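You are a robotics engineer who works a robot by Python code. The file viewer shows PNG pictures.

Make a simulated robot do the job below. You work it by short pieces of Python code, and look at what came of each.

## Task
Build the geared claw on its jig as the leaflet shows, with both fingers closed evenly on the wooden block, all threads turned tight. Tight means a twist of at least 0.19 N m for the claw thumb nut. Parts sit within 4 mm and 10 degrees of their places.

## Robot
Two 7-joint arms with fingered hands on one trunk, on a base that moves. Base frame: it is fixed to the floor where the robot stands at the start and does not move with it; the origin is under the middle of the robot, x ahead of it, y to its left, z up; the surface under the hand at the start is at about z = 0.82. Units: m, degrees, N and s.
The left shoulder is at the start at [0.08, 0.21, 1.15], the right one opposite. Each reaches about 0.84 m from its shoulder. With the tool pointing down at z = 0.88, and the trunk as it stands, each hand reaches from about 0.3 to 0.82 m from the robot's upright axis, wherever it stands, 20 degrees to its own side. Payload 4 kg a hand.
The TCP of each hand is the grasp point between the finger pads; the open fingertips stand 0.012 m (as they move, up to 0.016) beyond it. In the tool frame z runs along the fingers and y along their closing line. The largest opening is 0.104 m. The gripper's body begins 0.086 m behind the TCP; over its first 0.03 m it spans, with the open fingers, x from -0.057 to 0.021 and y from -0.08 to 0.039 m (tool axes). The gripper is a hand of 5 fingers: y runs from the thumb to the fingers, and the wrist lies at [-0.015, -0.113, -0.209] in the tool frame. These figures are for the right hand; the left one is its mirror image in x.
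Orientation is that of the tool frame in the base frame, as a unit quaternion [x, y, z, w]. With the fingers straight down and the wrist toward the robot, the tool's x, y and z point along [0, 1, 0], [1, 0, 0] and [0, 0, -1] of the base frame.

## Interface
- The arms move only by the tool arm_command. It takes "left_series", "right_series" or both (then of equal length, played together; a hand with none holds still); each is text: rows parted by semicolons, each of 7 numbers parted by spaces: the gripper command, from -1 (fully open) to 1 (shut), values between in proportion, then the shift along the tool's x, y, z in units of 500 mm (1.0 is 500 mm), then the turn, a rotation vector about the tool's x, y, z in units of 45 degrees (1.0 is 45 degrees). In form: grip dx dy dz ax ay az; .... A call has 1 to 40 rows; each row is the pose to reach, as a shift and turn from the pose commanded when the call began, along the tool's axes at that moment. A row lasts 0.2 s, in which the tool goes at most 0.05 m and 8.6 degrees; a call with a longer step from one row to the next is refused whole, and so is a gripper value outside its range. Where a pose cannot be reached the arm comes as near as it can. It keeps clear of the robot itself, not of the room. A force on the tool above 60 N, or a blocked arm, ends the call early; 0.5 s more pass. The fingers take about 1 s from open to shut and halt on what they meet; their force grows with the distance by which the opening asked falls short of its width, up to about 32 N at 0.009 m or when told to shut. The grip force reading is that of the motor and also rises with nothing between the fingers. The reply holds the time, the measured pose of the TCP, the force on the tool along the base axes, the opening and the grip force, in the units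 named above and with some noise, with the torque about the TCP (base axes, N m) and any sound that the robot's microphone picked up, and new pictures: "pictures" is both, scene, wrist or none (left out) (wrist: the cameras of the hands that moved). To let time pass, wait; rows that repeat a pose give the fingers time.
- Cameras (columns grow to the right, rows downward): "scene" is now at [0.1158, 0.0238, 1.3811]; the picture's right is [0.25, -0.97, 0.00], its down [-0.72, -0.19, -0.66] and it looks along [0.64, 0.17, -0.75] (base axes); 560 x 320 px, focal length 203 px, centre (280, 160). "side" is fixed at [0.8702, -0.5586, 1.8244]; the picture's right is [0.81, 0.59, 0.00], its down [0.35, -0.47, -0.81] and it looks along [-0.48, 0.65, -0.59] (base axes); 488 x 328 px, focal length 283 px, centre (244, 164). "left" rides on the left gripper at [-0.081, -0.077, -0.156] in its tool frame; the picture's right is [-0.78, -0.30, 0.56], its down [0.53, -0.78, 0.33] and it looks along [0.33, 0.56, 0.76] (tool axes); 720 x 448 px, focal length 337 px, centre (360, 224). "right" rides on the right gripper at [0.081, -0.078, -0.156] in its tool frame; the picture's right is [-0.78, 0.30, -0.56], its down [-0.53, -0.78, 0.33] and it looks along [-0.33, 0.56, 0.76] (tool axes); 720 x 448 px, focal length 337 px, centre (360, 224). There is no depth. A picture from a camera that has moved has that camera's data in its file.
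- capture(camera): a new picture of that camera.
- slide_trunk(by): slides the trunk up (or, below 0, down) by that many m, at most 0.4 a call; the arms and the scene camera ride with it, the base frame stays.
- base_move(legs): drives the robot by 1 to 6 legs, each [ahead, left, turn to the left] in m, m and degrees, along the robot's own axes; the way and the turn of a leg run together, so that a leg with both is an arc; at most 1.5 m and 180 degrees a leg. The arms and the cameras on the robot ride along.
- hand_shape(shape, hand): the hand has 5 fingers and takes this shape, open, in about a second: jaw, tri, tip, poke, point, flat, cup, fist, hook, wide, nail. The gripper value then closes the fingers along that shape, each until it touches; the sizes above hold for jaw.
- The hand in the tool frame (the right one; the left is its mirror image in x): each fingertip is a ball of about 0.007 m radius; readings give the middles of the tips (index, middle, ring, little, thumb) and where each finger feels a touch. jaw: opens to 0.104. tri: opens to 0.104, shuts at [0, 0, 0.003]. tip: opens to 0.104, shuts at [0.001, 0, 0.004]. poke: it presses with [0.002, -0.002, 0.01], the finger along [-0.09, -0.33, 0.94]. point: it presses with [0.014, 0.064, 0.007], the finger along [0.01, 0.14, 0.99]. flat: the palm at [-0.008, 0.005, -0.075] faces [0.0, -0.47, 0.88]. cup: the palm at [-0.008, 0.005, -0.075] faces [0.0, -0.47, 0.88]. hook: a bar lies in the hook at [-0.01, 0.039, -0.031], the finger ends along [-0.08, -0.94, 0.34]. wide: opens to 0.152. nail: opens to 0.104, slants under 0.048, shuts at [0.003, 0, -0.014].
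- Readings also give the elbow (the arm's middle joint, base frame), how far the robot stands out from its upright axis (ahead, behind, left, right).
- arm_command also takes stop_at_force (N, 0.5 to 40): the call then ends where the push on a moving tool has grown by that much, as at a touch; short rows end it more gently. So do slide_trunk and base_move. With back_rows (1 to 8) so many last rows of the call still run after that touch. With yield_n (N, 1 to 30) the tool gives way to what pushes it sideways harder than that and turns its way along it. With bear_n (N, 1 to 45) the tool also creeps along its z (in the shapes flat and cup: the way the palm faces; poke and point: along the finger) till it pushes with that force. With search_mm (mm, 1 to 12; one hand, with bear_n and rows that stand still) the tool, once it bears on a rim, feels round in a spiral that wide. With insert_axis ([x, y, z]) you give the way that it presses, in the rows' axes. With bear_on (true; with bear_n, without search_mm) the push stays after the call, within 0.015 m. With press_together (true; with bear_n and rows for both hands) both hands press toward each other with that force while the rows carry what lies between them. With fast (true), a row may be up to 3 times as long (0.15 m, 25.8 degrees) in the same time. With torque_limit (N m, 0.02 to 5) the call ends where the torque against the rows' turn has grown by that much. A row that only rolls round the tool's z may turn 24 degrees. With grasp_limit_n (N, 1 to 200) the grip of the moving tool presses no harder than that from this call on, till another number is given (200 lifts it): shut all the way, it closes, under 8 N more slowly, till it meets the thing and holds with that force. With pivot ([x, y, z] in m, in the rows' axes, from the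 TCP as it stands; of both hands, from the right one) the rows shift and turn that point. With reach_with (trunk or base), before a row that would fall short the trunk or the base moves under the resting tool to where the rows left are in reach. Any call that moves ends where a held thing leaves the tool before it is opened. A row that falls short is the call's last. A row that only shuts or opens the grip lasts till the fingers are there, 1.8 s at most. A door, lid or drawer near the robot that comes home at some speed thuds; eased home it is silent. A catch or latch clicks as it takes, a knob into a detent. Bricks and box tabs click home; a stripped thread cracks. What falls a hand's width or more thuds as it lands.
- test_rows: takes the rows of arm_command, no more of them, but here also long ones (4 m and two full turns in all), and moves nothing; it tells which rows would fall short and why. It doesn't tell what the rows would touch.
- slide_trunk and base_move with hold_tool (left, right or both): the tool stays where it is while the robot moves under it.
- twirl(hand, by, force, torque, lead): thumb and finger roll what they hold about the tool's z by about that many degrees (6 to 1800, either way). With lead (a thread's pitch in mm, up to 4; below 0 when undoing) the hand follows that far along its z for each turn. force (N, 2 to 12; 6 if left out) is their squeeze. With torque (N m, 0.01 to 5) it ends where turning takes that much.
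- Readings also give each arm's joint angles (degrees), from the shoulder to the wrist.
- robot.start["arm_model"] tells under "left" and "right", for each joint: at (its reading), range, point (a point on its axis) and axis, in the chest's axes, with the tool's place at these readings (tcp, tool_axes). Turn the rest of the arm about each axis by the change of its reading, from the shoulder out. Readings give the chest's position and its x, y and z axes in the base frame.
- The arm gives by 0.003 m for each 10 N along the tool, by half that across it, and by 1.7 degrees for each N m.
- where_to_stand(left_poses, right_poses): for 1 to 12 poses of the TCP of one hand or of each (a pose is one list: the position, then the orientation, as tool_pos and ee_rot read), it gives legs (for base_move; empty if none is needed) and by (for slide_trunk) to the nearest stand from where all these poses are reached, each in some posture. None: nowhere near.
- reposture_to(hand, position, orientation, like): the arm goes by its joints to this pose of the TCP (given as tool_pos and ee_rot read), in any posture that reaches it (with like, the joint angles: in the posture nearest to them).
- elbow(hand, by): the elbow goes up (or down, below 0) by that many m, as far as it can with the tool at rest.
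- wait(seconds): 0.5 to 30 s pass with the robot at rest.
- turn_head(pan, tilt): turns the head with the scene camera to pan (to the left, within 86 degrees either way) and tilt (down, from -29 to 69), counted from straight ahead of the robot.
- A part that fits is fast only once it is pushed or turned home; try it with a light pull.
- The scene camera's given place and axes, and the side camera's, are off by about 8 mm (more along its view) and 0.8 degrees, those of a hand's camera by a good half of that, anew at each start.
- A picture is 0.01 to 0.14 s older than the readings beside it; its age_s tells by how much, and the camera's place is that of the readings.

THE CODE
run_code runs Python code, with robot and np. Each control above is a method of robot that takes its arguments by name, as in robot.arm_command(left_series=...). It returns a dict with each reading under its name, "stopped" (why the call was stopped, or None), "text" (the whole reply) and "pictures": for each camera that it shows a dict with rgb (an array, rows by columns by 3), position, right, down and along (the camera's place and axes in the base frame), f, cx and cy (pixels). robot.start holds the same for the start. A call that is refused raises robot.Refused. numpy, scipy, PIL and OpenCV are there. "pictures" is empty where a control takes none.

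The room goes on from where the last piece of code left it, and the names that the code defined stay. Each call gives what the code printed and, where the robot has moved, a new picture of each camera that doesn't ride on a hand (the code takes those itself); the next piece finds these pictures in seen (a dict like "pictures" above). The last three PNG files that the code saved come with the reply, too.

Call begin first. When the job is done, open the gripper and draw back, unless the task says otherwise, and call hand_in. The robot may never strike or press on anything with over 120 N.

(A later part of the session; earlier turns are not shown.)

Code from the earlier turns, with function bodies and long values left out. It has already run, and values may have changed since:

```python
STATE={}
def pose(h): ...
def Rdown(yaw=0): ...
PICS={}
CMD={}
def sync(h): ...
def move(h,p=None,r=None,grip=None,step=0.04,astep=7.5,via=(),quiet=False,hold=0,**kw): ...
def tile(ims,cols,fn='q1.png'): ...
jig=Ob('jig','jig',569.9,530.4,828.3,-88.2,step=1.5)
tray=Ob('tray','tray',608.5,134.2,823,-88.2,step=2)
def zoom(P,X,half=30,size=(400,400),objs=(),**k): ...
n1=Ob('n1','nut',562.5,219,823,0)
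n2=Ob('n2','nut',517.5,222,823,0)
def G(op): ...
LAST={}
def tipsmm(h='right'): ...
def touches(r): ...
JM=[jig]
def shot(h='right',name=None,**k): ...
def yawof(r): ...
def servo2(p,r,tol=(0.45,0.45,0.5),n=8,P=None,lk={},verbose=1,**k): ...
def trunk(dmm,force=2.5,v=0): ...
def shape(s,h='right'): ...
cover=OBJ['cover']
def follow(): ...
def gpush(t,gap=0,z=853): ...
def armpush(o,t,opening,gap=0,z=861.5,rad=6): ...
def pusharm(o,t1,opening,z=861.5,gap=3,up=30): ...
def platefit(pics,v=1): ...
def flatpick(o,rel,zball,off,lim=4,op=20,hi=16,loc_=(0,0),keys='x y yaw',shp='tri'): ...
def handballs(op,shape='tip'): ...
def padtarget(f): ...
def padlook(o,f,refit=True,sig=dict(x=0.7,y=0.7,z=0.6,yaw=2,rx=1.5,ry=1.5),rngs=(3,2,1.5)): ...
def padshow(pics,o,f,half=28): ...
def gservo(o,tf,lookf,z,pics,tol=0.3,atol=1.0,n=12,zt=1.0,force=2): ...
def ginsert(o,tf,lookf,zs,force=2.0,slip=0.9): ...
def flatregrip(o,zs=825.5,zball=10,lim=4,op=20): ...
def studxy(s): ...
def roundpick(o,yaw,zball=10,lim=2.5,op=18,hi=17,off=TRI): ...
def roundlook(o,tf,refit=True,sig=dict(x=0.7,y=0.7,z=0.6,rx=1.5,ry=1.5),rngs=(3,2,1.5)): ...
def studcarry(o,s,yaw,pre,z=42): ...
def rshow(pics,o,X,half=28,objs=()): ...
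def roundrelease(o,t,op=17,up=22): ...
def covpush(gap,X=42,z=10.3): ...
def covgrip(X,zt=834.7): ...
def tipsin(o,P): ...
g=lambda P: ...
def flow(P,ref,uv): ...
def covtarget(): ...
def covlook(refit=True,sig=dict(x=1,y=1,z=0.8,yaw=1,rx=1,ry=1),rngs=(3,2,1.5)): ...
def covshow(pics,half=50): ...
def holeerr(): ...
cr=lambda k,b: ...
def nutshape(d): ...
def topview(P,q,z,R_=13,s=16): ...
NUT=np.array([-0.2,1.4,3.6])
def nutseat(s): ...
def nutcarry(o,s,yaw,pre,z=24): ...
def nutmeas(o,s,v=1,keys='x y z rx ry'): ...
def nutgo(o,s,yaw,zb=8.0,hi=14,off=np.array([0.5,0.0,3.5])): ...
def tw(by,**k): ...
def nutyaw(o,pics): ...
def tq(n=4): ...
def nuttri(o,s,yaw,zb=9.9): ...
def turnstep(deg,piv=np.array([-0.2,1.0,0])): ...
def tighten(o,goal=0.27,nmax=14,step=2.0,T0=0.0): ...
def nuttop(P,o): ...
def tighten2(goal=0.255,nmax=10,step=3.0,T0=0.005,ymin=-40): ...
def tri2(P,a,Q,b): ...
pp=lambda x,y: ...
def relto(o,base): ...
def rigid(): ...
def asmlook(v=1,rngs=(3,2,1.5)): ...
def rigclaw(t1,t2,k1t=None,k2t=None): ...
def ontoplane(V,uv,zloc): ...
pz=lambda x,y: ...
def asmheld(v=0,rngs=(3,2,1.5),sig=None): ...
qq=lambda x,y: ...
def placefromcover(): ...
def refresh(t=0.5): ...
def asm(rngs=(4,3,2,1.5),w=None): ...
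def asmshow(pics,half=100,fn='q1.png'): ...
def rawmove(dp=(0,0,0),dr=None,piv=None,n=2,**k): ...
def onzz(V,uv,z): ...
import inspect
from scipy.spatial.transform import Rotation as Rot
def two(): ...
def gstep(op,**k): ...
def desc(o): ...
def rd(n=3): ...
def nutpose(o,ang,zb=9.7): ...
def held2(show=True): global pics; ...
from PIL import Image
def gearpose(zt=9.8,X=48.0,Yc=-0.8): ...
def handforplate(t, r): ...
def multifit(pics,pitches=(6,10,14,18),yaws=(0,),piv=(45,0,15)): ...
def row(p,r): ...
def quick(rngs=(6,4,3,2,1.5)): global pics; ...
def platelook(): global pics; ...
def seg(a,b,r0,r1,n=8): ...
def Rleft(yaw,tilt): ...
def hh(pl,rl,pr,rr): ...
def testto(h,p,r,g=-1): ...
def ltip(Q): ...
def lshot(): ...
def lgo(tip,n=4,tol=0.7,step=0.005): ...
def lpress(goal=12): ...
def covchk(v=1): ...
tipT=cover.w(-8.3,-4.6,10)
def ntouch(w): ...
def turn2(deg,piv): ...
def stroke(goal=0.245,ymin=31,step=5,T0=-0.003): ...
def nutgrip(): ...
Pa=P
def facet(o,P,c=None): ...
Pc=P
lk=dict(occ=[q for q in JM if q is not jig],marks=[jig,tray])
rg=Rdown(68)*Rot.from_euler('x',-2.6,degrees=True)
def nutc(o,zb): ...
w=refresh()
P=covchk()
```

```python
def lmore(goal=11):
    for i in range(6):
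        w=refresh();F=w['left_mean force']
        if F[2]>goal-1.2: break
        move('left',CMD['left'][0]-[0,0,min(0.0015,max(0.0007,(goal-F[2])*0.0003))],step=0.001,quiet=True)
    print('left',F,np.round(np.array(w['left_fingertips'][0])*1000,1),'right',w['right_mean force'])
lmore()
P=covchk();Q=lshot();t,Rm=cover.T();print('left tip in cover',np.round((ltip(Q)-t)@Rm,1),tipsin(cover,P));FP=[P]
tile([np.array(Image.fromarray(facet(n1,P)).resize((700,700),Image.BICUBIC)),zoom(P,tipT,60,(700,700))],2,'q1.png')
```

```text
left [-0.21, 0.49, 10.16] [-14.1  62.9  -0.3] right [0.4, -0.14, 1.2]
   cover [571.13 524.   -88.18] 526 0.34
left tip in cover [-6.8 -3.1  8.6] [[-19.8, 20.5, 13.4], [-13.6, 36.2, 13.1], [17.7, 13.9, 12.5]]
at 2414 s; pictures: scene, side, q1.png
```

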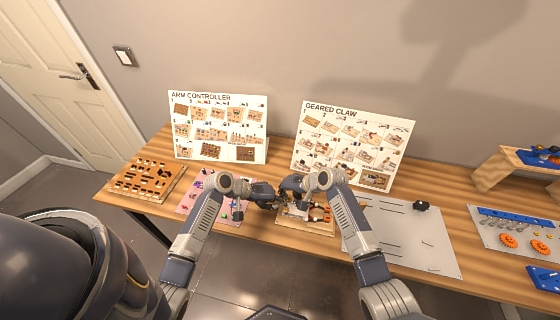

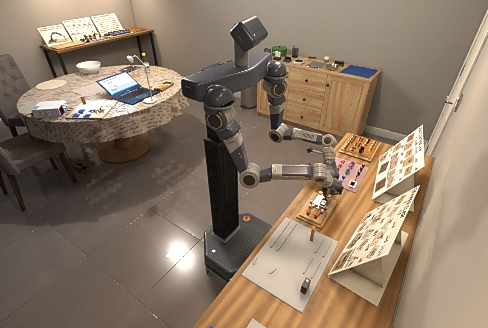

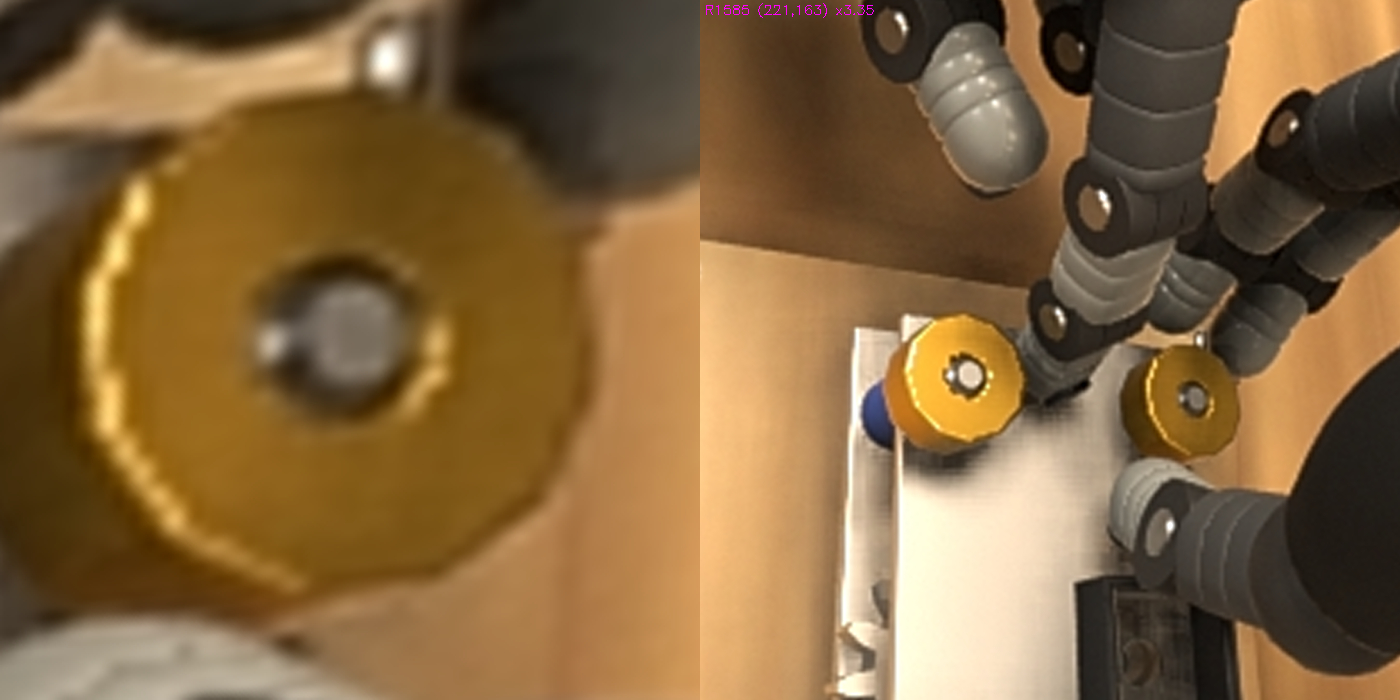

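```python
def stroke(goal=0.25,ymin=39,step=5,T0=-0.005):
    hist=[]
    while yawof(CMD['right'][1])-2>=ymin:
        st=min(step if not(hist and hist[-1]>0.19) else 3,yawof(CMD['right'][1])-ymin)
        r=turn2(st,np.array([-0.2,0.6,3.6]));T,F,w=tq(6 if (hist and hist[-1]>0.15) else 3);hist.append(T[2]-T0)
        snd=[l for x in(r,w) for l in x['text'].split('\n') if 'hear' in l or 'sound' in l]
        FP.append(shot(verbose=0,**lk))
        print('yaw %.0f'%yawof(CMD['right'][1]),'seen %.1f'%yawof(FP[-1]['vr']),'Tz %.3f'%hist[-1],'Txy',np.round(T[:2],2),'F',np.round(F,1),'gf',w['right_grasp_force'],'op',w['right_opening'],'n',ntouch(w),'L',np.round(w['left_mean force'],1),snd,r.get('stopped'))
        if snd or ntouch(w)<2 or (len(hist)>1 and np.mean(hist[-2:])>=goal) or hist[-1]>goal+0.035 or np.linalg.norm(F)>9 or w['left_mean force'][2]<5: break
    return hist
w=gstep(13,grasp_limit_n=4);w=gstep(6,grasp_limit_n=12);w=gstep(3,grasp_limit_n=19);w=rd(1)
FP.append(shot(verbose=0,**lk))
if ntouch(w)==3: h=stroke()
tile([np.array(Image.fromarray(facet(n1,V)).resize((400,400),Image.BICUBIC)) for V in FP],4,'q1.png')
```

```text
13 op 0.0165 gf 3.1 F [-0.05, 0.2, 0.13] tips [[8.7, 14.5, 4.5], [-8.2, 16.3, 4.3], [0.2, -14.8, 2.7]] ['left_touch: [[-0.0149, 0.0642, 0.0054], -, -, -, -]', 'right_touch: [[0.0049, 0.0091, 0.0029], [-0.0059, 0.0105, 0.0043], -, -, [-0.001, -0.0094, 0.0023]]']
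6 op 0.0123 gf 12.2 F [-0.42, -1.55, 0.38] tips [[8.2, 10.2, 2.5], [-9.7, 11.2, 3.4], [0.8, -9.7, 1.8]] ['right_touch: [[0.0073, 0.0086, 0.0037], [-0.0047, 0.0104, 0.0087], -, -, [0.0007, -0.0082, 0.0012]]']
3 op 0.0099 gf 19.2 F [-1.16, -2.19, 0.05] tips [[8.1, 10.0, 2.6], [-10.2, 8.2, 2.8], [0.8, -8.9, 0.5]] ['right_touch: [[0.0074, 0.0082, 0.003], [-0.0082, 0.0086, 0.0046], -, -, [-0.0006, -0.0065, 0.0006]]']
   op 0.0099 gf 19.1 F [-1.5, -2.64, 0.05] T [0.02, 0.01, -0.01] tips [[8.1, 10.0, 2.6], [-10.2, 8.2, 2.8], [0.8, -8.9, 0.5]] ['right_touch: [[0.0066, 0.0074, 0.0032], [-0.0081, 0.0089, 0.0046], -, -, [-0.0004, -0.007, 0.0005]]']
yaw 63 seen 63.2 Tz 0.052 Txy [-0.02  0.02] F [-2.4 -2.3  0.6] gf 19.1 op 0.0097 n 3 L [-1.   1.7 10.2] [] None
yaw 58 seen 58.4 Tz 0.065 Txy [-0.07  0.01] F [-1.5 -2.4  0.2] gf 18.3 op 0.0082 n 3 L [-0.3  1.7  9.5] [] None
yaw 53 seen 53.2 Tz 0.012 Txy [-0.02  0.02] F [-0.  -2.4 -0.1] gf 13.6 op 0.007 n 3 L [-1.2  2.2  9.9] [] None
yaw 48 seen 48.2 Tz -0.012 Txy [-0.03 -0.02] F [ 0.3 -2.   0.4] gf 9.3 op 0.0052 n 3 L [-1.9  3.7 11. ] [] None
yaw 43 seen 43.0 Tz -0.018 Txy [-0.01  0.  ] F [-1.4 -0.8  0.5] gf 9.8 op 0.0059 n 3 L [-1.5  2.6 10.5] [] None
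yaw 39 seen 39.0 Tz 0.042 Txy [ 0.01 -0.  ] F [-1.   0.3  0.4] gf 7.0 op 0.0046 n 3 L [-0.6  1.9  9.6] [] None
at 2432 s; pictures: scene, side, q1.png
```

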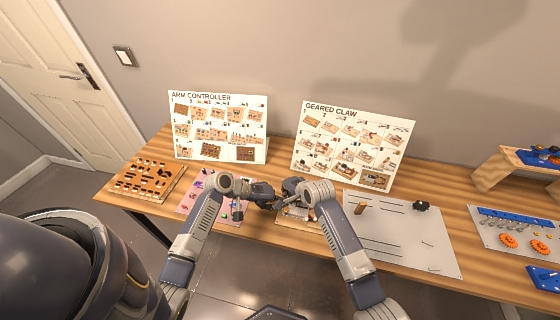

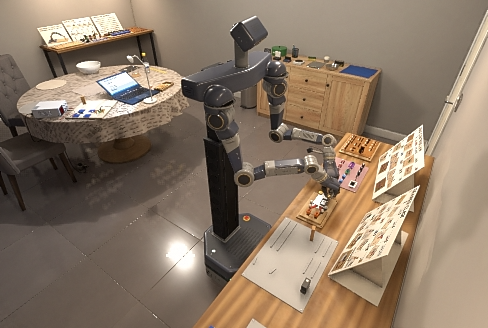

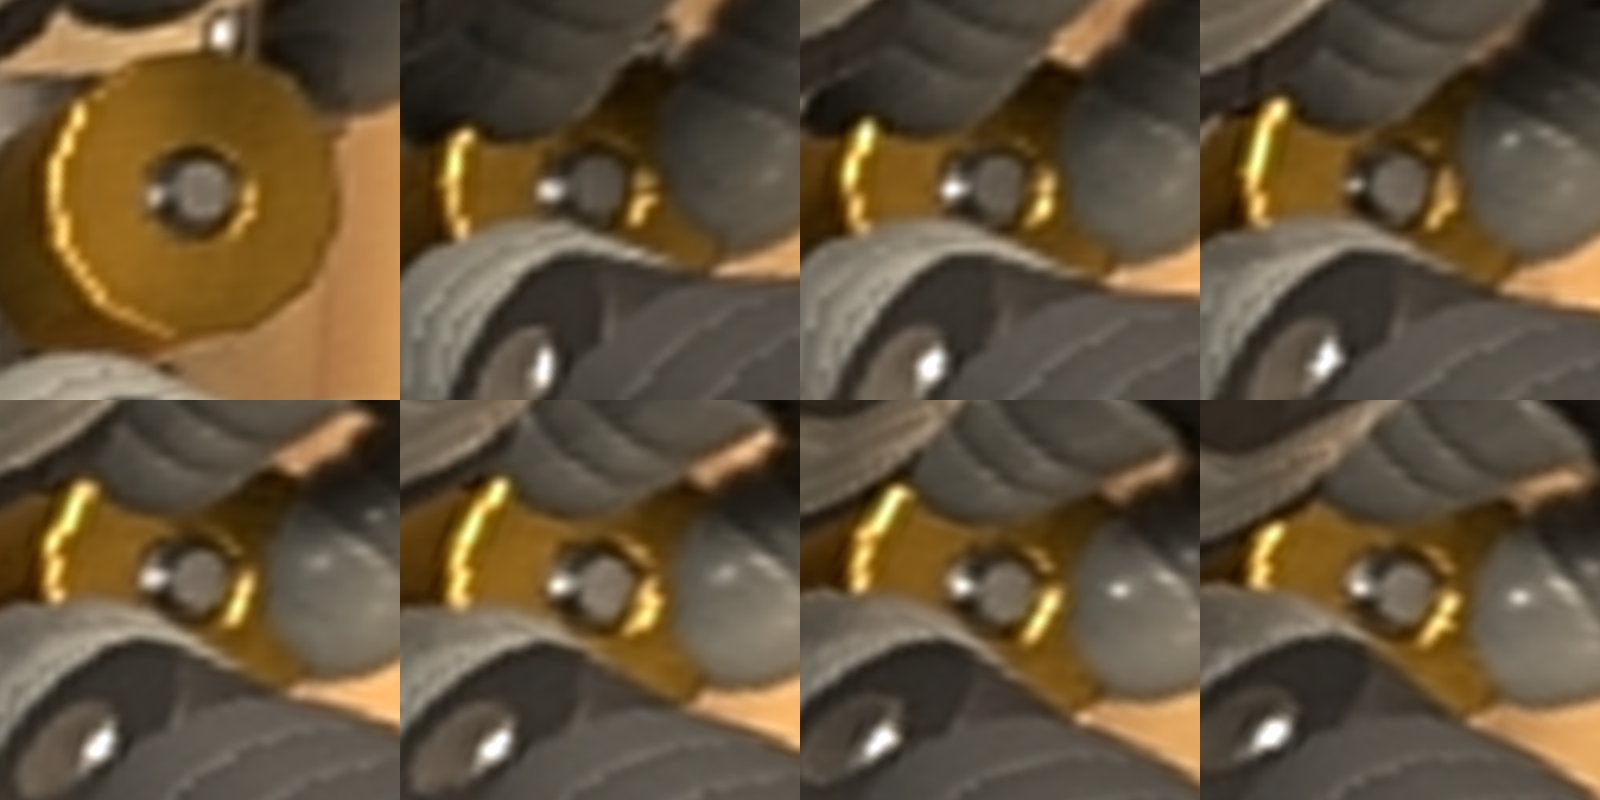

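```python
w=gstep(20,grasp_limit_n=6)
turn2(-(68-yawof(CMD['right'][1])),np.array([-0.2,0.6,3.6]));w=gstep(23);print(w['left_mean force'])
P=covchk();print(tipsin(cover,P))
tile([np.array(Image.fromarray(facet(n1,V)).resize((700,700),Image.BICUBIC)) for V in (FP[0],P)],2,'q1.png');Pd=P
```

```text
20 op 0.0208 gf 0.1 F [-0.13, 0.04, 0.29] tips [[9.4, 17.1, 4.1], [-9.3, 17.5, 3.9], [0.0, -18.3, 3.6]] []
23 op 0.0234 gf 0.1 F [-0.35, 0.32, 0.08] tips [[8.7, 17.5, 4.1], [-9.2, 17.9, 3.8], [-0.3, -19.0, 3.6]] ['left_touch: [[-0.0158, 0.0657, 0.0045], -, -, -, -]']
[-0.82, 1.4, 10.14]
   cover [571.22 523.91 -88.34] 525 0.34
[[-19.4, 19.2, 13.9], [-12.6, 35.8, 14.1], [17.6, 12.8, 12.4]]
at 2436 s; pictures: scene, side, q1.png
```

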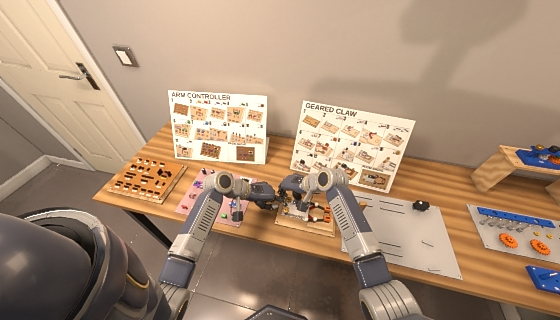

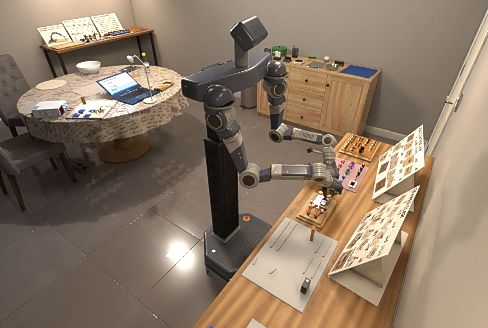

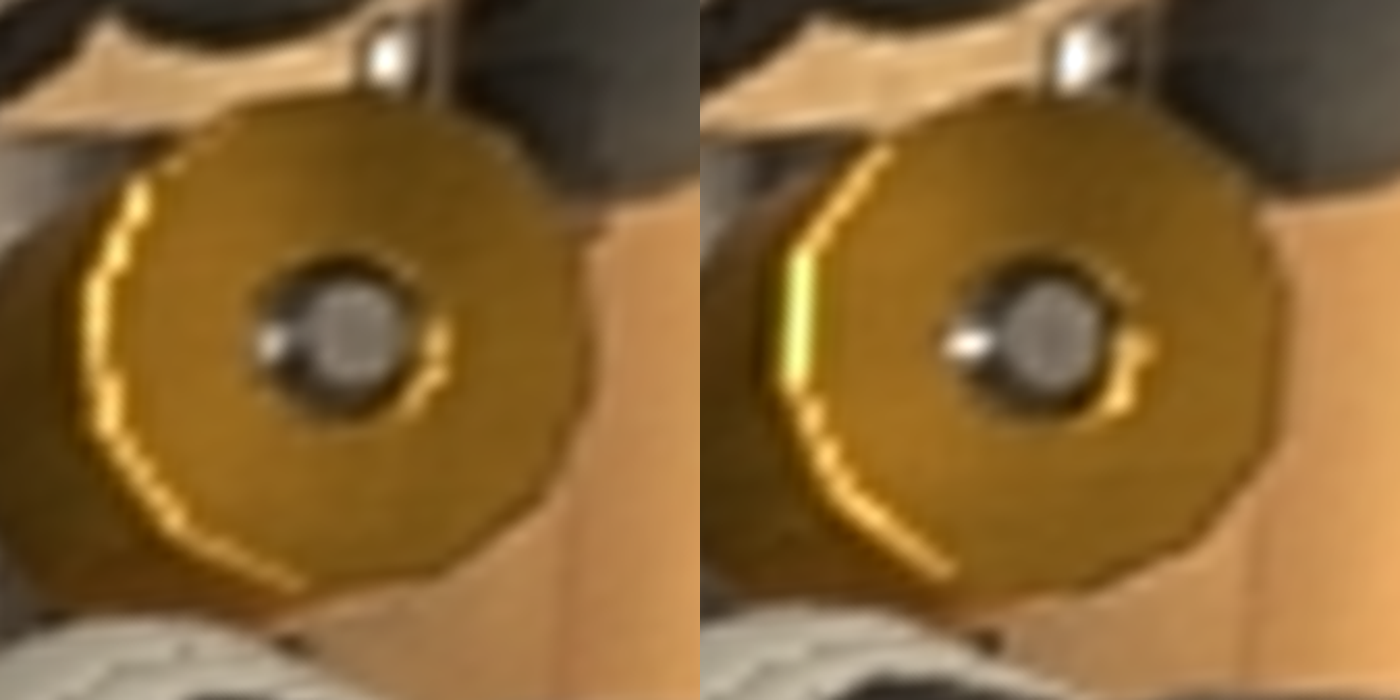

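```python
ims=[]
L_=[PICS['R1548'],PICS['R1563'],PICS['R1572'],Pa,FP[0],Pd]
def phase(o,V):
    im=facet(o,V).astype(float);import cv2
    gold=(im[...,0]-im[...,2])/(im[...,0]+im[...,2]+20)
    g=cv2.GaussianBlur(im,(0,0),1.5)
    best=None;th=np.radians(np.arange(0,360,2.));out=[]
    s=336/28
    gx=np.stack([cv2.Sobel(g[...,c],cv2.CV_64F,1,0) for c in range(3)],-1);gy=np.stack([cv2.Sobel(g[...,c],cv2.CV_64F,0,1) for c in range(3)],-1)
    # orientation histogram of the gradients near the rim, folded to 30 degrees
    yy,xx=np.mgrid[0:337,0:337];rr=np.hypot(xx-168,yy-168)/s;m=(rr>8.8)&(rr<11.6)
    Jxx=(gx*gx).sum(-1);Jyy=(gy*gy).sum(-1);Jxy=(gx*gy).sum(-1)
    k=lambda a:cv2.GaussianBlur(a,(0,0),7)
    a=0.5*np.arctan2(2*k(Jxy),k(Jxx)-k(Jyy));wt=np.sqrt(Jxx+Jyy)
    rad=np.arctan2(yy-168,xx-168);ok=m&(np.abs(np.sin(a-rad))<0.4)
    c=np.sum(wt[ok]*np.exp(-12j*a[ok]))/wt[ok].sum()
    return round((np.degrees(np.angle(c))/12+15)%30,1),round(abs(c),2)
for V in L_: print(V['name'],'n1 vertices at',phase(n1,V),'n2',phase(n2,V))
tile([np.array(Image.fromarray(facet(o,V)).resize((265,265),Image.BICUBIC)) for o in(n1,n2) for V in L_],6,'q1.png')
```

```text
R1548 n1 vertices at (np.float64(3.4), np.float64(0.31)) n2 (np.float64(4.9), np.float64(0.53))
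R1563 n1 vertices at (np.float64(0.7), np.float64(0.38)) n2 (np.float64(3.6), np.float64(0.48))
R1572 n1 vertices at (np.float64(2.4), np.float64(0.34)) n2 (np.float64(4.4), np.float64(0.48))
R1576 n1 vertices at (np.float64(9.3), np.float64(0.45)) n2 (np.float64(4.7), np.float64(0.46))
R1585 n1 vertices at (np.float64(21.8), np.float64(0.39)) n2 (np.float64(4.2), np.float64(0.5))
R1594 n1 vertices at (np.float64(8.4), np.float64(0.41)) n2 (np.float64(4.5), np.float64(0.48))
at 2436 s; pictures: q1.png
```

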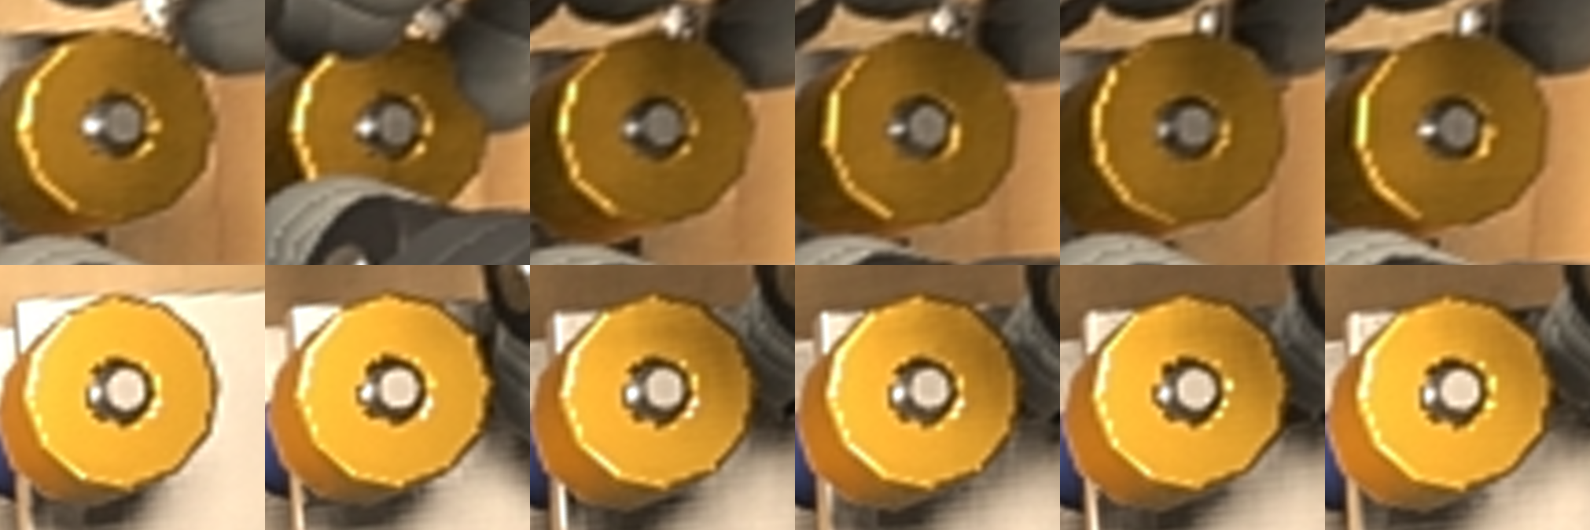

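```python
placefromcover()
def nutready(o,psi=68,zt=13.6,tilt=1.2):
    global rg
    rg=Rdown(psi)*Rot.from_euler('x',-tilt,degrees=True)
    tgt=o.w(0,0,0)*[1,1,0]+[0,0,cover.w(0,0,zt-0.1)[2]]-rg.apply([-0.2,1.2,3.4])
    P=servo2(tgt,rg,tol=(0.45,0.45,0.35),lk=lk,step=0.0015,n=8)
    w=refresh();P=covchk();print(tipsin(cover,P),'F',w['right_mean force'],'L',w['left_mean force'],'phase',phase(o,P));return P
def stroke(goal=0.25,ymin=39,step=5,T0=-0.005,opmin=0.0092):
    hist=[]
    while yawof(CMD['right'][1])-2>=ymin:
        st=min(step if not(hist and hist[-1]>0.19) else 3,yawof(CMD['right'][1])-ymin)
        r=turn2(st,np.array([-0.2,0.6,3.6]));T,F,w=tq(5 if (hist and hist[-1]>0.15) else 2);hist.append(T[2]-T0)
        snd=[l for x in(r,w) for l in x['text'].split('\n') if 'hear' in l or 'sound' in l]
        print('yaw %.0f'%yawof(CMD['right'][1]),'Tz %.3f'%hist[-1],'Txy',np.round(T[:2],2),'F',np.round(F,1),'gf',w['right_grasp_force'],'op',w['right_opening'],'n',ntouch(w),'L',np.round(w['left_mean force'],1),tipsmm(),snd,r.get('stopped'))
        if snd or ntouch(w)<2 or w['right_opening']<opmin or (len(hist)>1 and np.mean(hist[-2:])>=goal) or hist[-1]>goal+0.035 or np.linalg.norm(F)>9 or w['left_mean force'][2]<5: break
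    return hist
P=nutready(n1)
w=gstep(13,grasp_limit_n=4);w=gstep(7,grasp_limit_n=11);w=gstep(3.5,grasp_limit_n=17);w=rd(2)
```

```text
servo2 5 err [-0.1   0.32  0.26] [-0.04 -0.11 -0.03] F [1.6, 0.3, -0.7]
   cover [571.21 523.9  -88.23] 532 0.33
[[-18.8, 20.4, 13.4], [-11.9, 37.0, 13.8], [18.1, 13.2, 13.9]] F [0.04, 0.31, 0.13] L [-0.04, 0.9, 10.59] phase (np.float64(9.5), np.float64(0.4))
13 op 0.0148 gf 3.6 F [-0.12, -0.5, 0.27] tips [[8.5, 12.1, 3.0], [-9.8, 12.3, 3.3], [0.2, -15.0, 3.5]] ['left_touch: [[-0.0147, 0.0656, 0.0026], -, -, -, -]', 'right_touch: [[0.0063, 0.0084, 0.0024], [-0.0064, 0.0077, 0.0036], -, -, [0.0, -0.0104, 0.0031]]']
7 op 0.0149 gf 11.4 F [-1.47, -0.58, -0.21] tips [[9.4, 13.0, 2.4], [-8.1, 11.6, 3.0], [0.9, -13.8, 2.0]] ['left_touch: [[-0.0139, 0.064, 0.0043], -, -, -, -]', 'right_touch: [[0.0065, 0.0086, 0.0035], [-0.0067, 0.0098, 0.0022], -, -, [-0.0005, -0.0089, 0.0013]]']
3.5 op 0.0133 gf 16.2 F [-1.91, -0.38, 0.24] tips [[9.3, 11.0, 4.2], [-8.9, 11.9, 2.7], [2.3, -13.3, 2.6]] ['left_touch: [[-0.0141, 0.0642, 0.0042], -, -, -, -]', 'right_touch: [[0.008, 0.0088, 0.0022], [-0.007, 0.0085, 0.0036], -, -, [-0.0004, -0.0093, 0.0027]]']
   op 0.0125 gf 13.7 F [-1.62, -0.09, -0.13] T [0.02, 0.03, -0.03] tips [[9.3, 11.0, 4.2], [-8.9, 11.9, 2.7], [1.2, -13.1, 1.7]] ['left_touch: [[-0.0129, 0.0635, 0.0038], -, -, -, -]', 'right_touch: [[0.0074, 0.0085, 0.0043], [-0.0069, 0.0084, 0.0026], -, -, [0.0005, -0.0101, 0.0025]]']
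   op 0.0121 gf 12.3 F [-1.6, -0.41, 0.48] T [0.01, 0.01, -0.02] tips [[9.3, 11.0, 4.2], [-8.9, 12.2, 2.8], [0.7, -14.2, 4.0]] ['left_touch: [[-0.0141, 0.0637, 0.0042], -, -, -, -]', 'right_touch: [[0.0073, 0.0076, 0.004], [-0.0065, 0.0079, 0.0043], -, -, [-0.0001, -0.0101, 0.0027]]']
at 2445 s; pictures: scene, side
```

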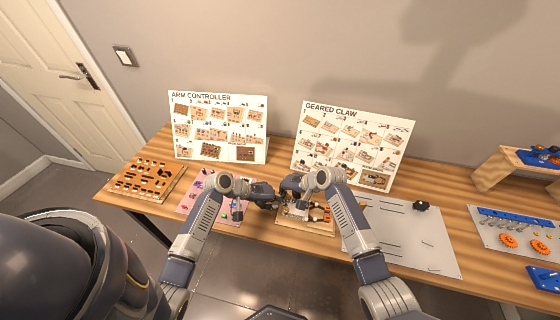

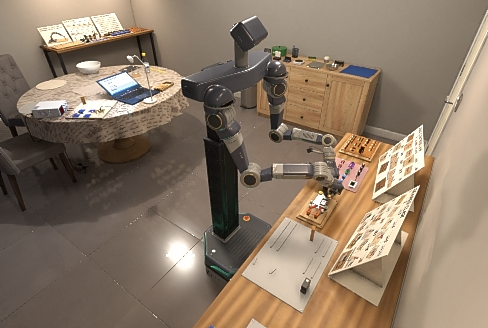

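```python
h=stroke(step=6)
w=gstep(20,grasp_limit_n=6)
turn2(-(68-yawof(CMD['right'][1])),np.array([-0.2,0.6,3.6]));w=gstep(23);print(w['left_mean force'])
P=covchk();print(tipsin(cover,P),phase(n1,P),phase(n2,P))
```

```text
yaw 62 Tz -0.020 Txy [ 0.01 -0.01] F [-2.6  0.4  0.7] gf 17.3 op 0.0126 n 3 L [ 0.1  0.9 10.6] [[7.8, 11.7, 3.4], [-9.1, 11.1, 3.2], [0.1, -13.0, 1.8]] [] None
yaw 56 Tz 0.060 Txy [ 0.02 -0.04] F [-1.1  1.5 -0. ] gf 16.8 op 0.0125 n 3 L [-1.   2.1 12.7] [[7.8, 11.7, 3.4], [-8.9, 12.3, 4.0], [-0.6, -12.6, 1.6]] [] None
yaw 50 Tz 0.070 Txy [-0.01  0.  ] F [-1.  -0.2 -0.1] gf 17.3 op 0.0124 n 3 L [-1.4  2.9 10.5] [[7.8, 11.7, 3.4], [-8.9, 12.3, 4.0], [-1.3, -12.0, 2.4]] [] None
yaw 44 Tz 0.090 Txy [-0.01  0.02] F [-1.   1.1  0.4] gf 17.2 op 0.0108 n 3 L [-0.4  1.5  9.7] [[9.0, 11.0, 4.2], [-8.1, 11.9, 4.4], [0.3, -12.2, 2.6]] [] None
yaw 39 Tz 0.090 Txy [-0.02  0.  ] F [-2.  -0.7 -0.6] gf 17.3 op 0.012 n 3 L [-0.6  1.8  9.5] [[8.4, 11.4, 3.4], [-8.1, 11.9, 4.4], [0.9, -11.7, 2.2]] [] None
20 op 0.0184 gf 0.1 F [0.01, 0.12, 0.0] tips [[8.0, 14.7, 3.9], [-8.1, 15.6, 3.7], [0.9, -15.8, 3.1]] []
23 op 0.0227 gf 0.0 F [0.51, 0.34, 0.32] tips [[8.5, 16.0, 3.4], [-8.3, 17.8, 4.2], [0.9, -17.9, 2.2]] ['left_touch: [[-0.0153, 0.0661, 0.0044], -, -, -, -]']
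[0.83, -1.08, 8.77]
   cover [571.1  523.96 -88.4 ] 554 0.3
[[-16.9, 20.1, 13.9], [-11.9, 36.2, 13.2], [17.2, 13.5, 14.4]] (np.float64(28.5), np.float64(0.36)) (np.float64(3.7), np.float64(0.51))
at 2458 s; pictures: scene, side
```

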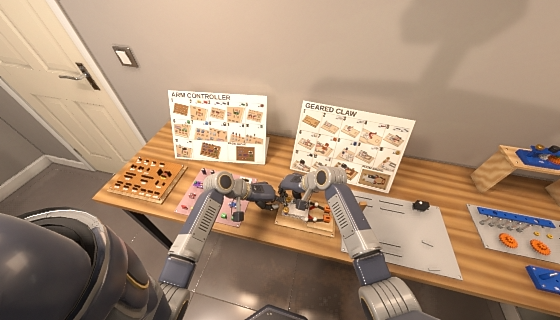

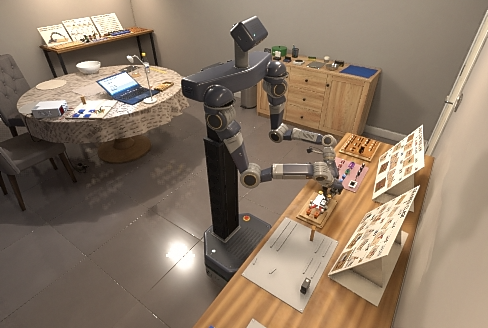

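```python
SOUNDS=[]
def _wrap(name):
    f=getattr(robot,name)
    if getattr(f,'_w',False): return
    def g(*a,**k):
        r=f(*a,**k)
        for l in r['text'].split('\n'):
            if any(x in l.lower() for x in('sound','hear','crack','snap','click','thud')): SOUNDS.append((r.get('clock'),l));print('   !!',name,l)
        return r
    g._w=True
    try: setattr(robot,name,g)
    except Exception as e: print('cannot wrap',e)
for n_ in('arm_command','wait','slide_trunk','twirl','hand_shape'): _wrap(n_)
def cycle(o,lim=17,goal=0.25,ymin=38,psi=68):
    lmore(11) if STATE['left_force'][2]<8 else None
    P=nutready(o,psi);a=phase(o,P)[0]
    for op,l in((13,4),(7,11),(3.5,lim)): move('right',grip=G(op),grasp_limit_n=l,quiet=True)
    w=refresh();print('grip',w['right_opening'],w['right_grasp_force'],ntouch(w),[l[:10] for l in touches(w)])
    h=stroke(goal,ymin,step=6) if ntouch(w)==3 and w['right_opening']>0.0105 else []
    move('right',grip=G(20),grasp_limit_n=6,quiet=True)
    turn2(-(psi-yawof(CMD['right'][1])),np.array([-0.2,0.6,3.6]));move('right',grip=G(23.5),quiet=True);w=refresh()
    P=covchk(0);b=phase(o,P)[0];print('phase',a,'->',b,'turned CW %.1f'%((a-b+5)%30-5),'cover',np.round([cover.v[k] for k in('x','y','yaw')],1))
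    return h
h=cycle(n1)
```

```text
servo2 0 err [ 0.01 -0.08  0.1 ] [-0.07 -0.22  0.07] F [-0.4, 0.5, 0.1]
   cover [570.94 524.01 -88.21] 538 0.35
[[-19.6, 20.0, 13.3], [-13.7, 36.4, 13.7], [17.4, 11.9, 13.0]] F [0.31, 0.01, 0.33] L [-0.84, 2.13, 13.02] phase (np.float64(29.8), np.float64(0.38))
grip 0.0088 17.2 3 ['right_touc']
phase 29.8 -> 25.4 turned CW 4.4 cover [570.9 524.  -88.1]
at 2465 s; pictures: scene, side
```

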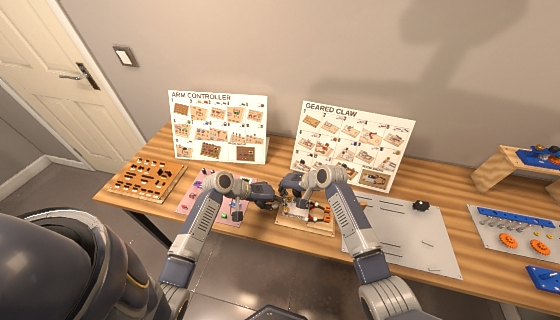

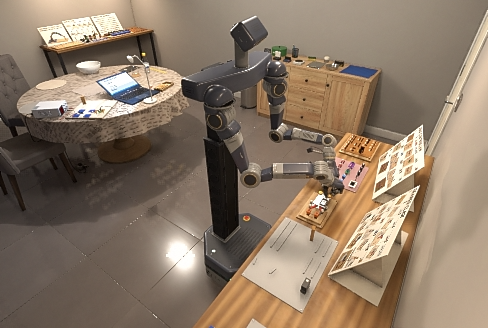

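```python
for i in range(10):
    w=refresh();F=w['left_mean force']
    if F[2]<0.6: break
    move('left',CMD['left'][0]+[0,0,min(0.002,max(0.0006,F[2]*0.00025))],step=0.001,quiet=True)
Q=lshot();t,Rm=cover.T();print(F,'left tip in cover',np.round((ltip(Q)-t)@Rm,1))
def cycle(o,lim=17,goal=0.25,ymin=38,psi=68,zt=13.5):
    P=nutready(o,psi,zt);a=phase(o,P)[0]
    for op,l in((13,4),(7,11),(3.5,lim)):
        r=move('right',grip=G(op),grasp_limit_n=l,quiet=True);print('  grip',r['right_opening'],r['right_grasp_force'],ntouch(r),end='')
    w=refresh();print('  then',w['right_opening'],w['right_grasp_force'],ntouch(w),w['left_mean force'])
    h=stroke(goal,ymin,step=6) if ntouch(w)==3 and w['right_opening']>0.0105 else []
    move('right',grip=G(20),grasp_limit_n=6,quiet=True)
    turn2(-(psi-yawof(CMD['right'][1])),np.array([-0.2,0.6,3.6]));move('right',grip=G(23.5),quiet=True);w=refresh()
    P=covchk(0);b=phase(o,P)[0];print('phase',a,'->',b,'turned CW %.1f'%((a-b+5)%30-5),'cover',np.round([cover.v[k] for k in('x','y','yaw')],1))
    return h
def stroke(goal=0.25,ymin=39,step=5,T0=-0.005,opmin=0.0092):
    hist=[]
    while yawof(CMD['right'][1])-2>=ymin:
        st=min(step if not(hist and hist[-1]>0.19) else 3,yawof(CMD['right'][1])-ymin)
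        r=turn2(st,np.array([-0.2,0.6,3.6]));T,F,w=tq(5 if (hist and hist[-1]>0.15) else 2);hist.append(T[2]-T0)
        snd=[l for x in(r,w) for l in x['text'].split('\n') if 'hear' in l or 'sound' in l]
        print('yaw %.0f'%yawof(CMD['right'][1]),'Tz %.3f'%hist[-1],'Txy',np.round(T[:2],2),'F',np.round(F,1),'gf',w['right_grasp_force'],'op',w['right_opening'],'n',ntouch(w),'L',np.round(w['left_mean force'],1),snd,r.get('stopped'))
        if snd or ntouch(w)<2 or w['right_opening']<opmin or (len(hist)>1 and np.mean(hist[-2:])>=goal) or hist[-1]>goal+0.035 or np.linalg.norm(F)>8 or np.linalg.norm(w['left_mean force'])>5: break
    return hist
h=cycle(n1)
```

```text
[0.05, 0.27, 0.28] left tip in cover [-7.9 -3.1 10.3]
servo2 7 err [-0.37 -0.14 -0.74] [ 0.18 -0.14 -0.05] F [0.4, 0.0, 2.7]
   cover [570.97 524.36 -87.02] 537 0.32
[[-18.8, 21.0, 12.3], [-11.1, 36.9, 11.9], [20.4, 12.6, 12.7]] F [-0.27, -1.02, 5.51] L [-0.54, 0.07, 0.17] phase (np.float64(25.6), np.float64(0.26))
  grip 0.0182 4.3 3  grip 0.0155 11.1 3  grip 0.0143 16.9 3  then 0.0145 16.8 3 [-0.08, -0.4, 0.45]
yaw 62 Tz 0.020 Txy [-0.06  0.06] F [-2.8 -3.7  3.1] gf 17.1 op 0.0099 n 3 L [-0.  -0.2  0.2] [] None
yaw 56 Tz 0.010 Txy [-0.03  0.02] F [-1.9 -2.7  2.6] gf 16.6 op 0.0092 n 3 L [-0.3 -0.   0.4] [] None
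yaw 50 Tz 0.085 Txy [ 0.   -0.03] F [-2.5 -2.   1.6] gf 17.1 op 0.0086 n 3 L [-0.   0.2 -0.2] [] None
phase 25.6 -> 12.3 turned CW 13.3 cover [571.  525.  -88.2]
at 2494 s; pictures: scene, side
```

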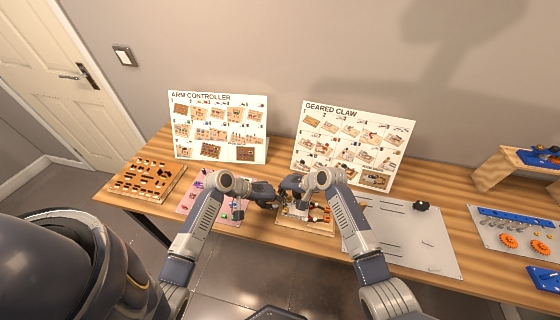

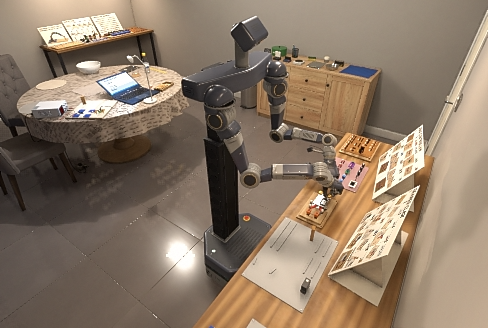

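```python
def nutready(o,psi=68,zt=13.9,tilt=1.2):
    global rg
    rg=Rdown(psi)*Rot.from_euler('x',-tilt,degrees=True)
    P=covchk(0);placefromcover()
    tgt=o.w(0,0,0)*[1,1,0]+[0,0,cover.w(0,0,zt-0.1)[2]]-rg.apply([-0.2,1.2,3.4])
    P=servo2(tgt+[0,0,0.5],rg,tol=(0.5,0.5,0.8),lk=lk,step=0.0015,n=6)
    dz=tgt[2]-P['vp'][2]*1000
    if abs(dz)>0.25: trunk(dz,None);TZ[0]+=dz
    for i in range(3):
        w=refresh()
        if w['right_mean force'][2]<0.6: break
        trunk(0.6,None);TZ[0]+=0.6
    P=covchk(0);print(tipsin(cover,P),'F',w['right_mean force'],'L',w['left_mean force'],'phase',phase(o,P),'TZ %.1f'%TZ[0]);return P
TZ=[0.0]
h=cycle(n1,zt=13.9)
```

```text
servo2 3 err [-0.14  0.32  0.2 ] [0.22 0.08 0.01] F [-0.9, -0.7, 0.3]
[[-19.9, 21.2, 13.9], [-12.2, 37.4, 14.4], [18.9, 12.5, 13.9]] F [-0.39, -0.03, 0.12] L [-0.19, -0.31, 0.44] phase (np.float64(12.5), np.float64(0.38)) TZ -0.7
  grip 0.0183 4.2 3  grip 0.0149 7.3 3  grip 0.0137 11.5 3  then 0.0127 11.9 3 [0.13, -0.52, 0.28]
yaw 62 Tz -0.025 Txy [-0.01 -0.  ] F [ 2.1 -2.3  7.6] gf 16.5 op 0.009 n 3 L [-0.6  0.6  1.3] [] None
phase 12.5 -> 17.2 turned CW -4.7 cover [570.8 525.  -86.4]
at 2506 s; pictures: scene, side
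```

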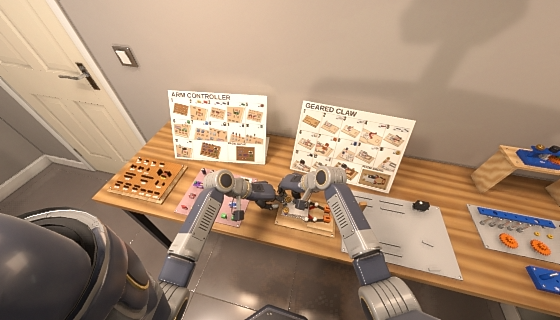

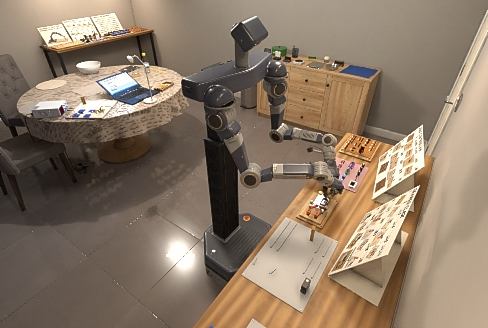

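```python
move('right',CMD['right'][0]+[0,0,0.025],step=0.005,quiet=True,stop_at_force=4)
move('right',np.array([0.585,0.455,0.925]),Rdown(68),step=0.012,hold=1,quiet=True)
shape('tip');shape('nail')
out=[]
for op in (40,26,18):
    r=move('right',grip=G(op),grasp_limit_n=6,quiet=True);w=refresh();print(op,w['right_opening'],np.round(np.array(w['right_fingertips'])*1000,1).tolist())
    P=shot(verbose=0,**lk);Q=lshot();c=P['vp']*1000+P['vr'].apply([0,0,-12]);out.append(zoom(P,c,45,(520,520)))
    out.append(zoom(Q,c,45,(520,520)))
tile(out[0::2]+out[1::2],3,'q1.png')
```

```text
40 0.0409 [[2.2, 26.4, -12.9], [-8.7, -3.6, -46.2], [-24.6, -7.4, -55.0], [-37.7, -7.2, -62.0], [0.7, -28.5, -15.2]]
26 0.0271 [[1.9, 19.8, -14.2], [-8.7, -3.6, -46.2], [-24.6, -7.4, -55.0], [-35.4, -7.8, -62.5], [2.0, -20.8, -15.5]]
18 0.0191 [[3.5, 17.2, -13.9], [-8.7, -3.6, -46.2], [-24.6, -7.4, -55.0], [-35.4, -7.8, -62.5], [2.1, -17.0, -14.8]]
Traceback (most recent call last):
  File "code405", line 9, in <module>
    tile(out[0::2]+out[1::2],3,'q1.png')
    ~~~~^^^^^^^^^^^^^^^^^^^^^^^^^^^^^^^^
TypeError: 'list' object is not callable
at 2517 s; pictures: scene, side
```

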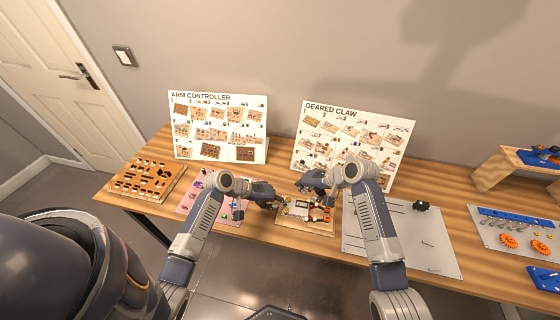

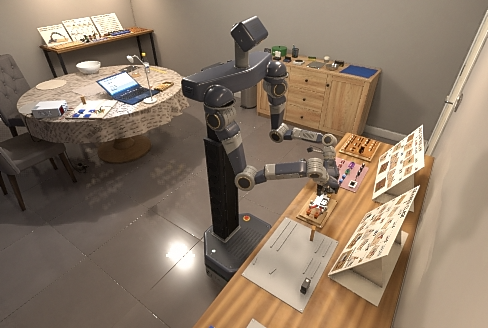

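```python
print(type(tile),type(out))
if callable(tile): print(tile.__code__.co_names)
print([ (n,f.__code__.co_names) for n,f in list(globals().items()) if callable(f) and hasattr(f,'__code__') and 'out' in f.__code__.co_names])
```

```text
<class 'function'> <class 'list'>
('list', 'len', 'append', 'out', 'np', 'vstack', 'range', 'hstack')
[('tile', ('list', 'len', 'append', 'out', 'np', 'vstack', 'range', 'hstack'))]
at 2517 s; pictures: none, as the robot has not moved
```

```python
ims=out
def out(img,fn='q1.png'): Image.fromarray(np.ascontiguousarray(img).astype(np.uint8)).save(fn)
tile(ims[0::2]+ims[1::2],3,'q1.png')
```

```text
at 2517 s; pictures: q1.png
```

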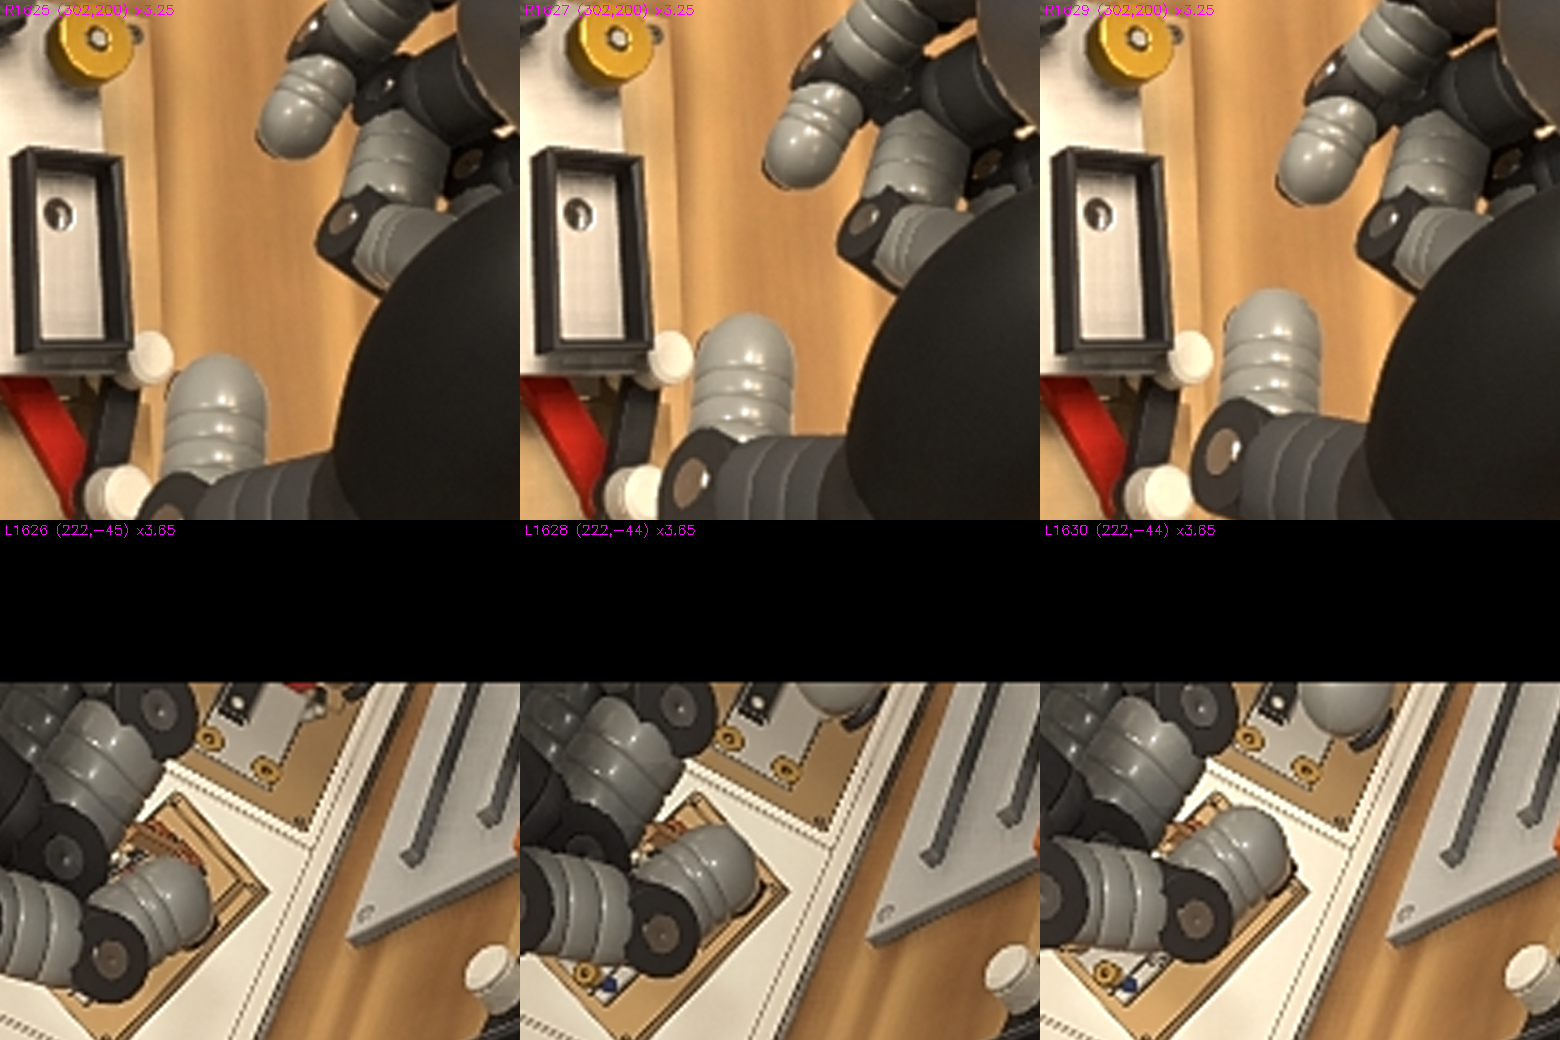

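```python
X=n1.w(0,0,10)
for ps in (125,140,155,170,180):
    t_=testto('right',X-Rdown(ps).apply(NUT),Rdown(ps));print('R',ps,t_[:330].replace('\n',' | ').split('right fingertips')[0])
for ps in (-120,-135,-150,-165,-178):
    t_=testto('left',X-Rdown(ps).apply(NUT),Rdown(ps));print('L',ps,t_[:330].replace('\n',' | ').split('left fingertips')[0])
ps_=[list((X-Rdown(p).apply(NUT))/1000)+list(Rdown(p).as_quat()) for p in (120,150,178)]
print(robot.where_to_stand(right_poses=ps_)['text'])
```

```text
R 125 every row is in reach | 
R 140 right hand would fall short: row 1 (row 1: joint 4 at its end (1 is at the shoulder); short by 0.008 m and 6.0 degrees; the last pose is in reach with the trunk moved by -0.05 m; with reach_with the robot looks for a place from which the rows are in reach) | 
R 155 right hand would fall short: row 1 (row 1: joint 4 at its end (1 is at the shoulder); short by 0.017 m and 16.0 degrees; the last pose is in reach with the trunk moved by -0.15 m; with reach_with the robot looks for a place from which the rows are in reach) | 
R 170 right hand would fall short: row 1 (row 1: joint 4 at its end (1 is at the shoulder); short by 0.026 m and 29.0 degrees; no clear posture reaches the last pose from here; it does with the base 0.1 m ahead and 0.0 to the left and the trunk moved by -0.15; it does with the tool turned by [17.0, -25.0, 0.0] degrees about the base a
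R 180 right hand would fall short: row 1 (row 1: joint 4 at its end (1 is at the shoulder); short by 0.03 m and 38.0 degrees; no clear posture reaches the last pose from here; it does with the base 0.1 m ahead and 0.0 to the left and the trunk moved by -0.15; it does with the tool turned by [0.0, -30.0, 0.0] degrees about the base axe
L -120 every row is in reach | 
L -135 every row is in reach | 
L -150 every row is in reach | 
L -165 every row is in reach | 
L -178 every row is in reach | 
legs: [[0.15, 0.15, 0.0]]
by: 0.0
at 2517 s; pictures: scene, side
```

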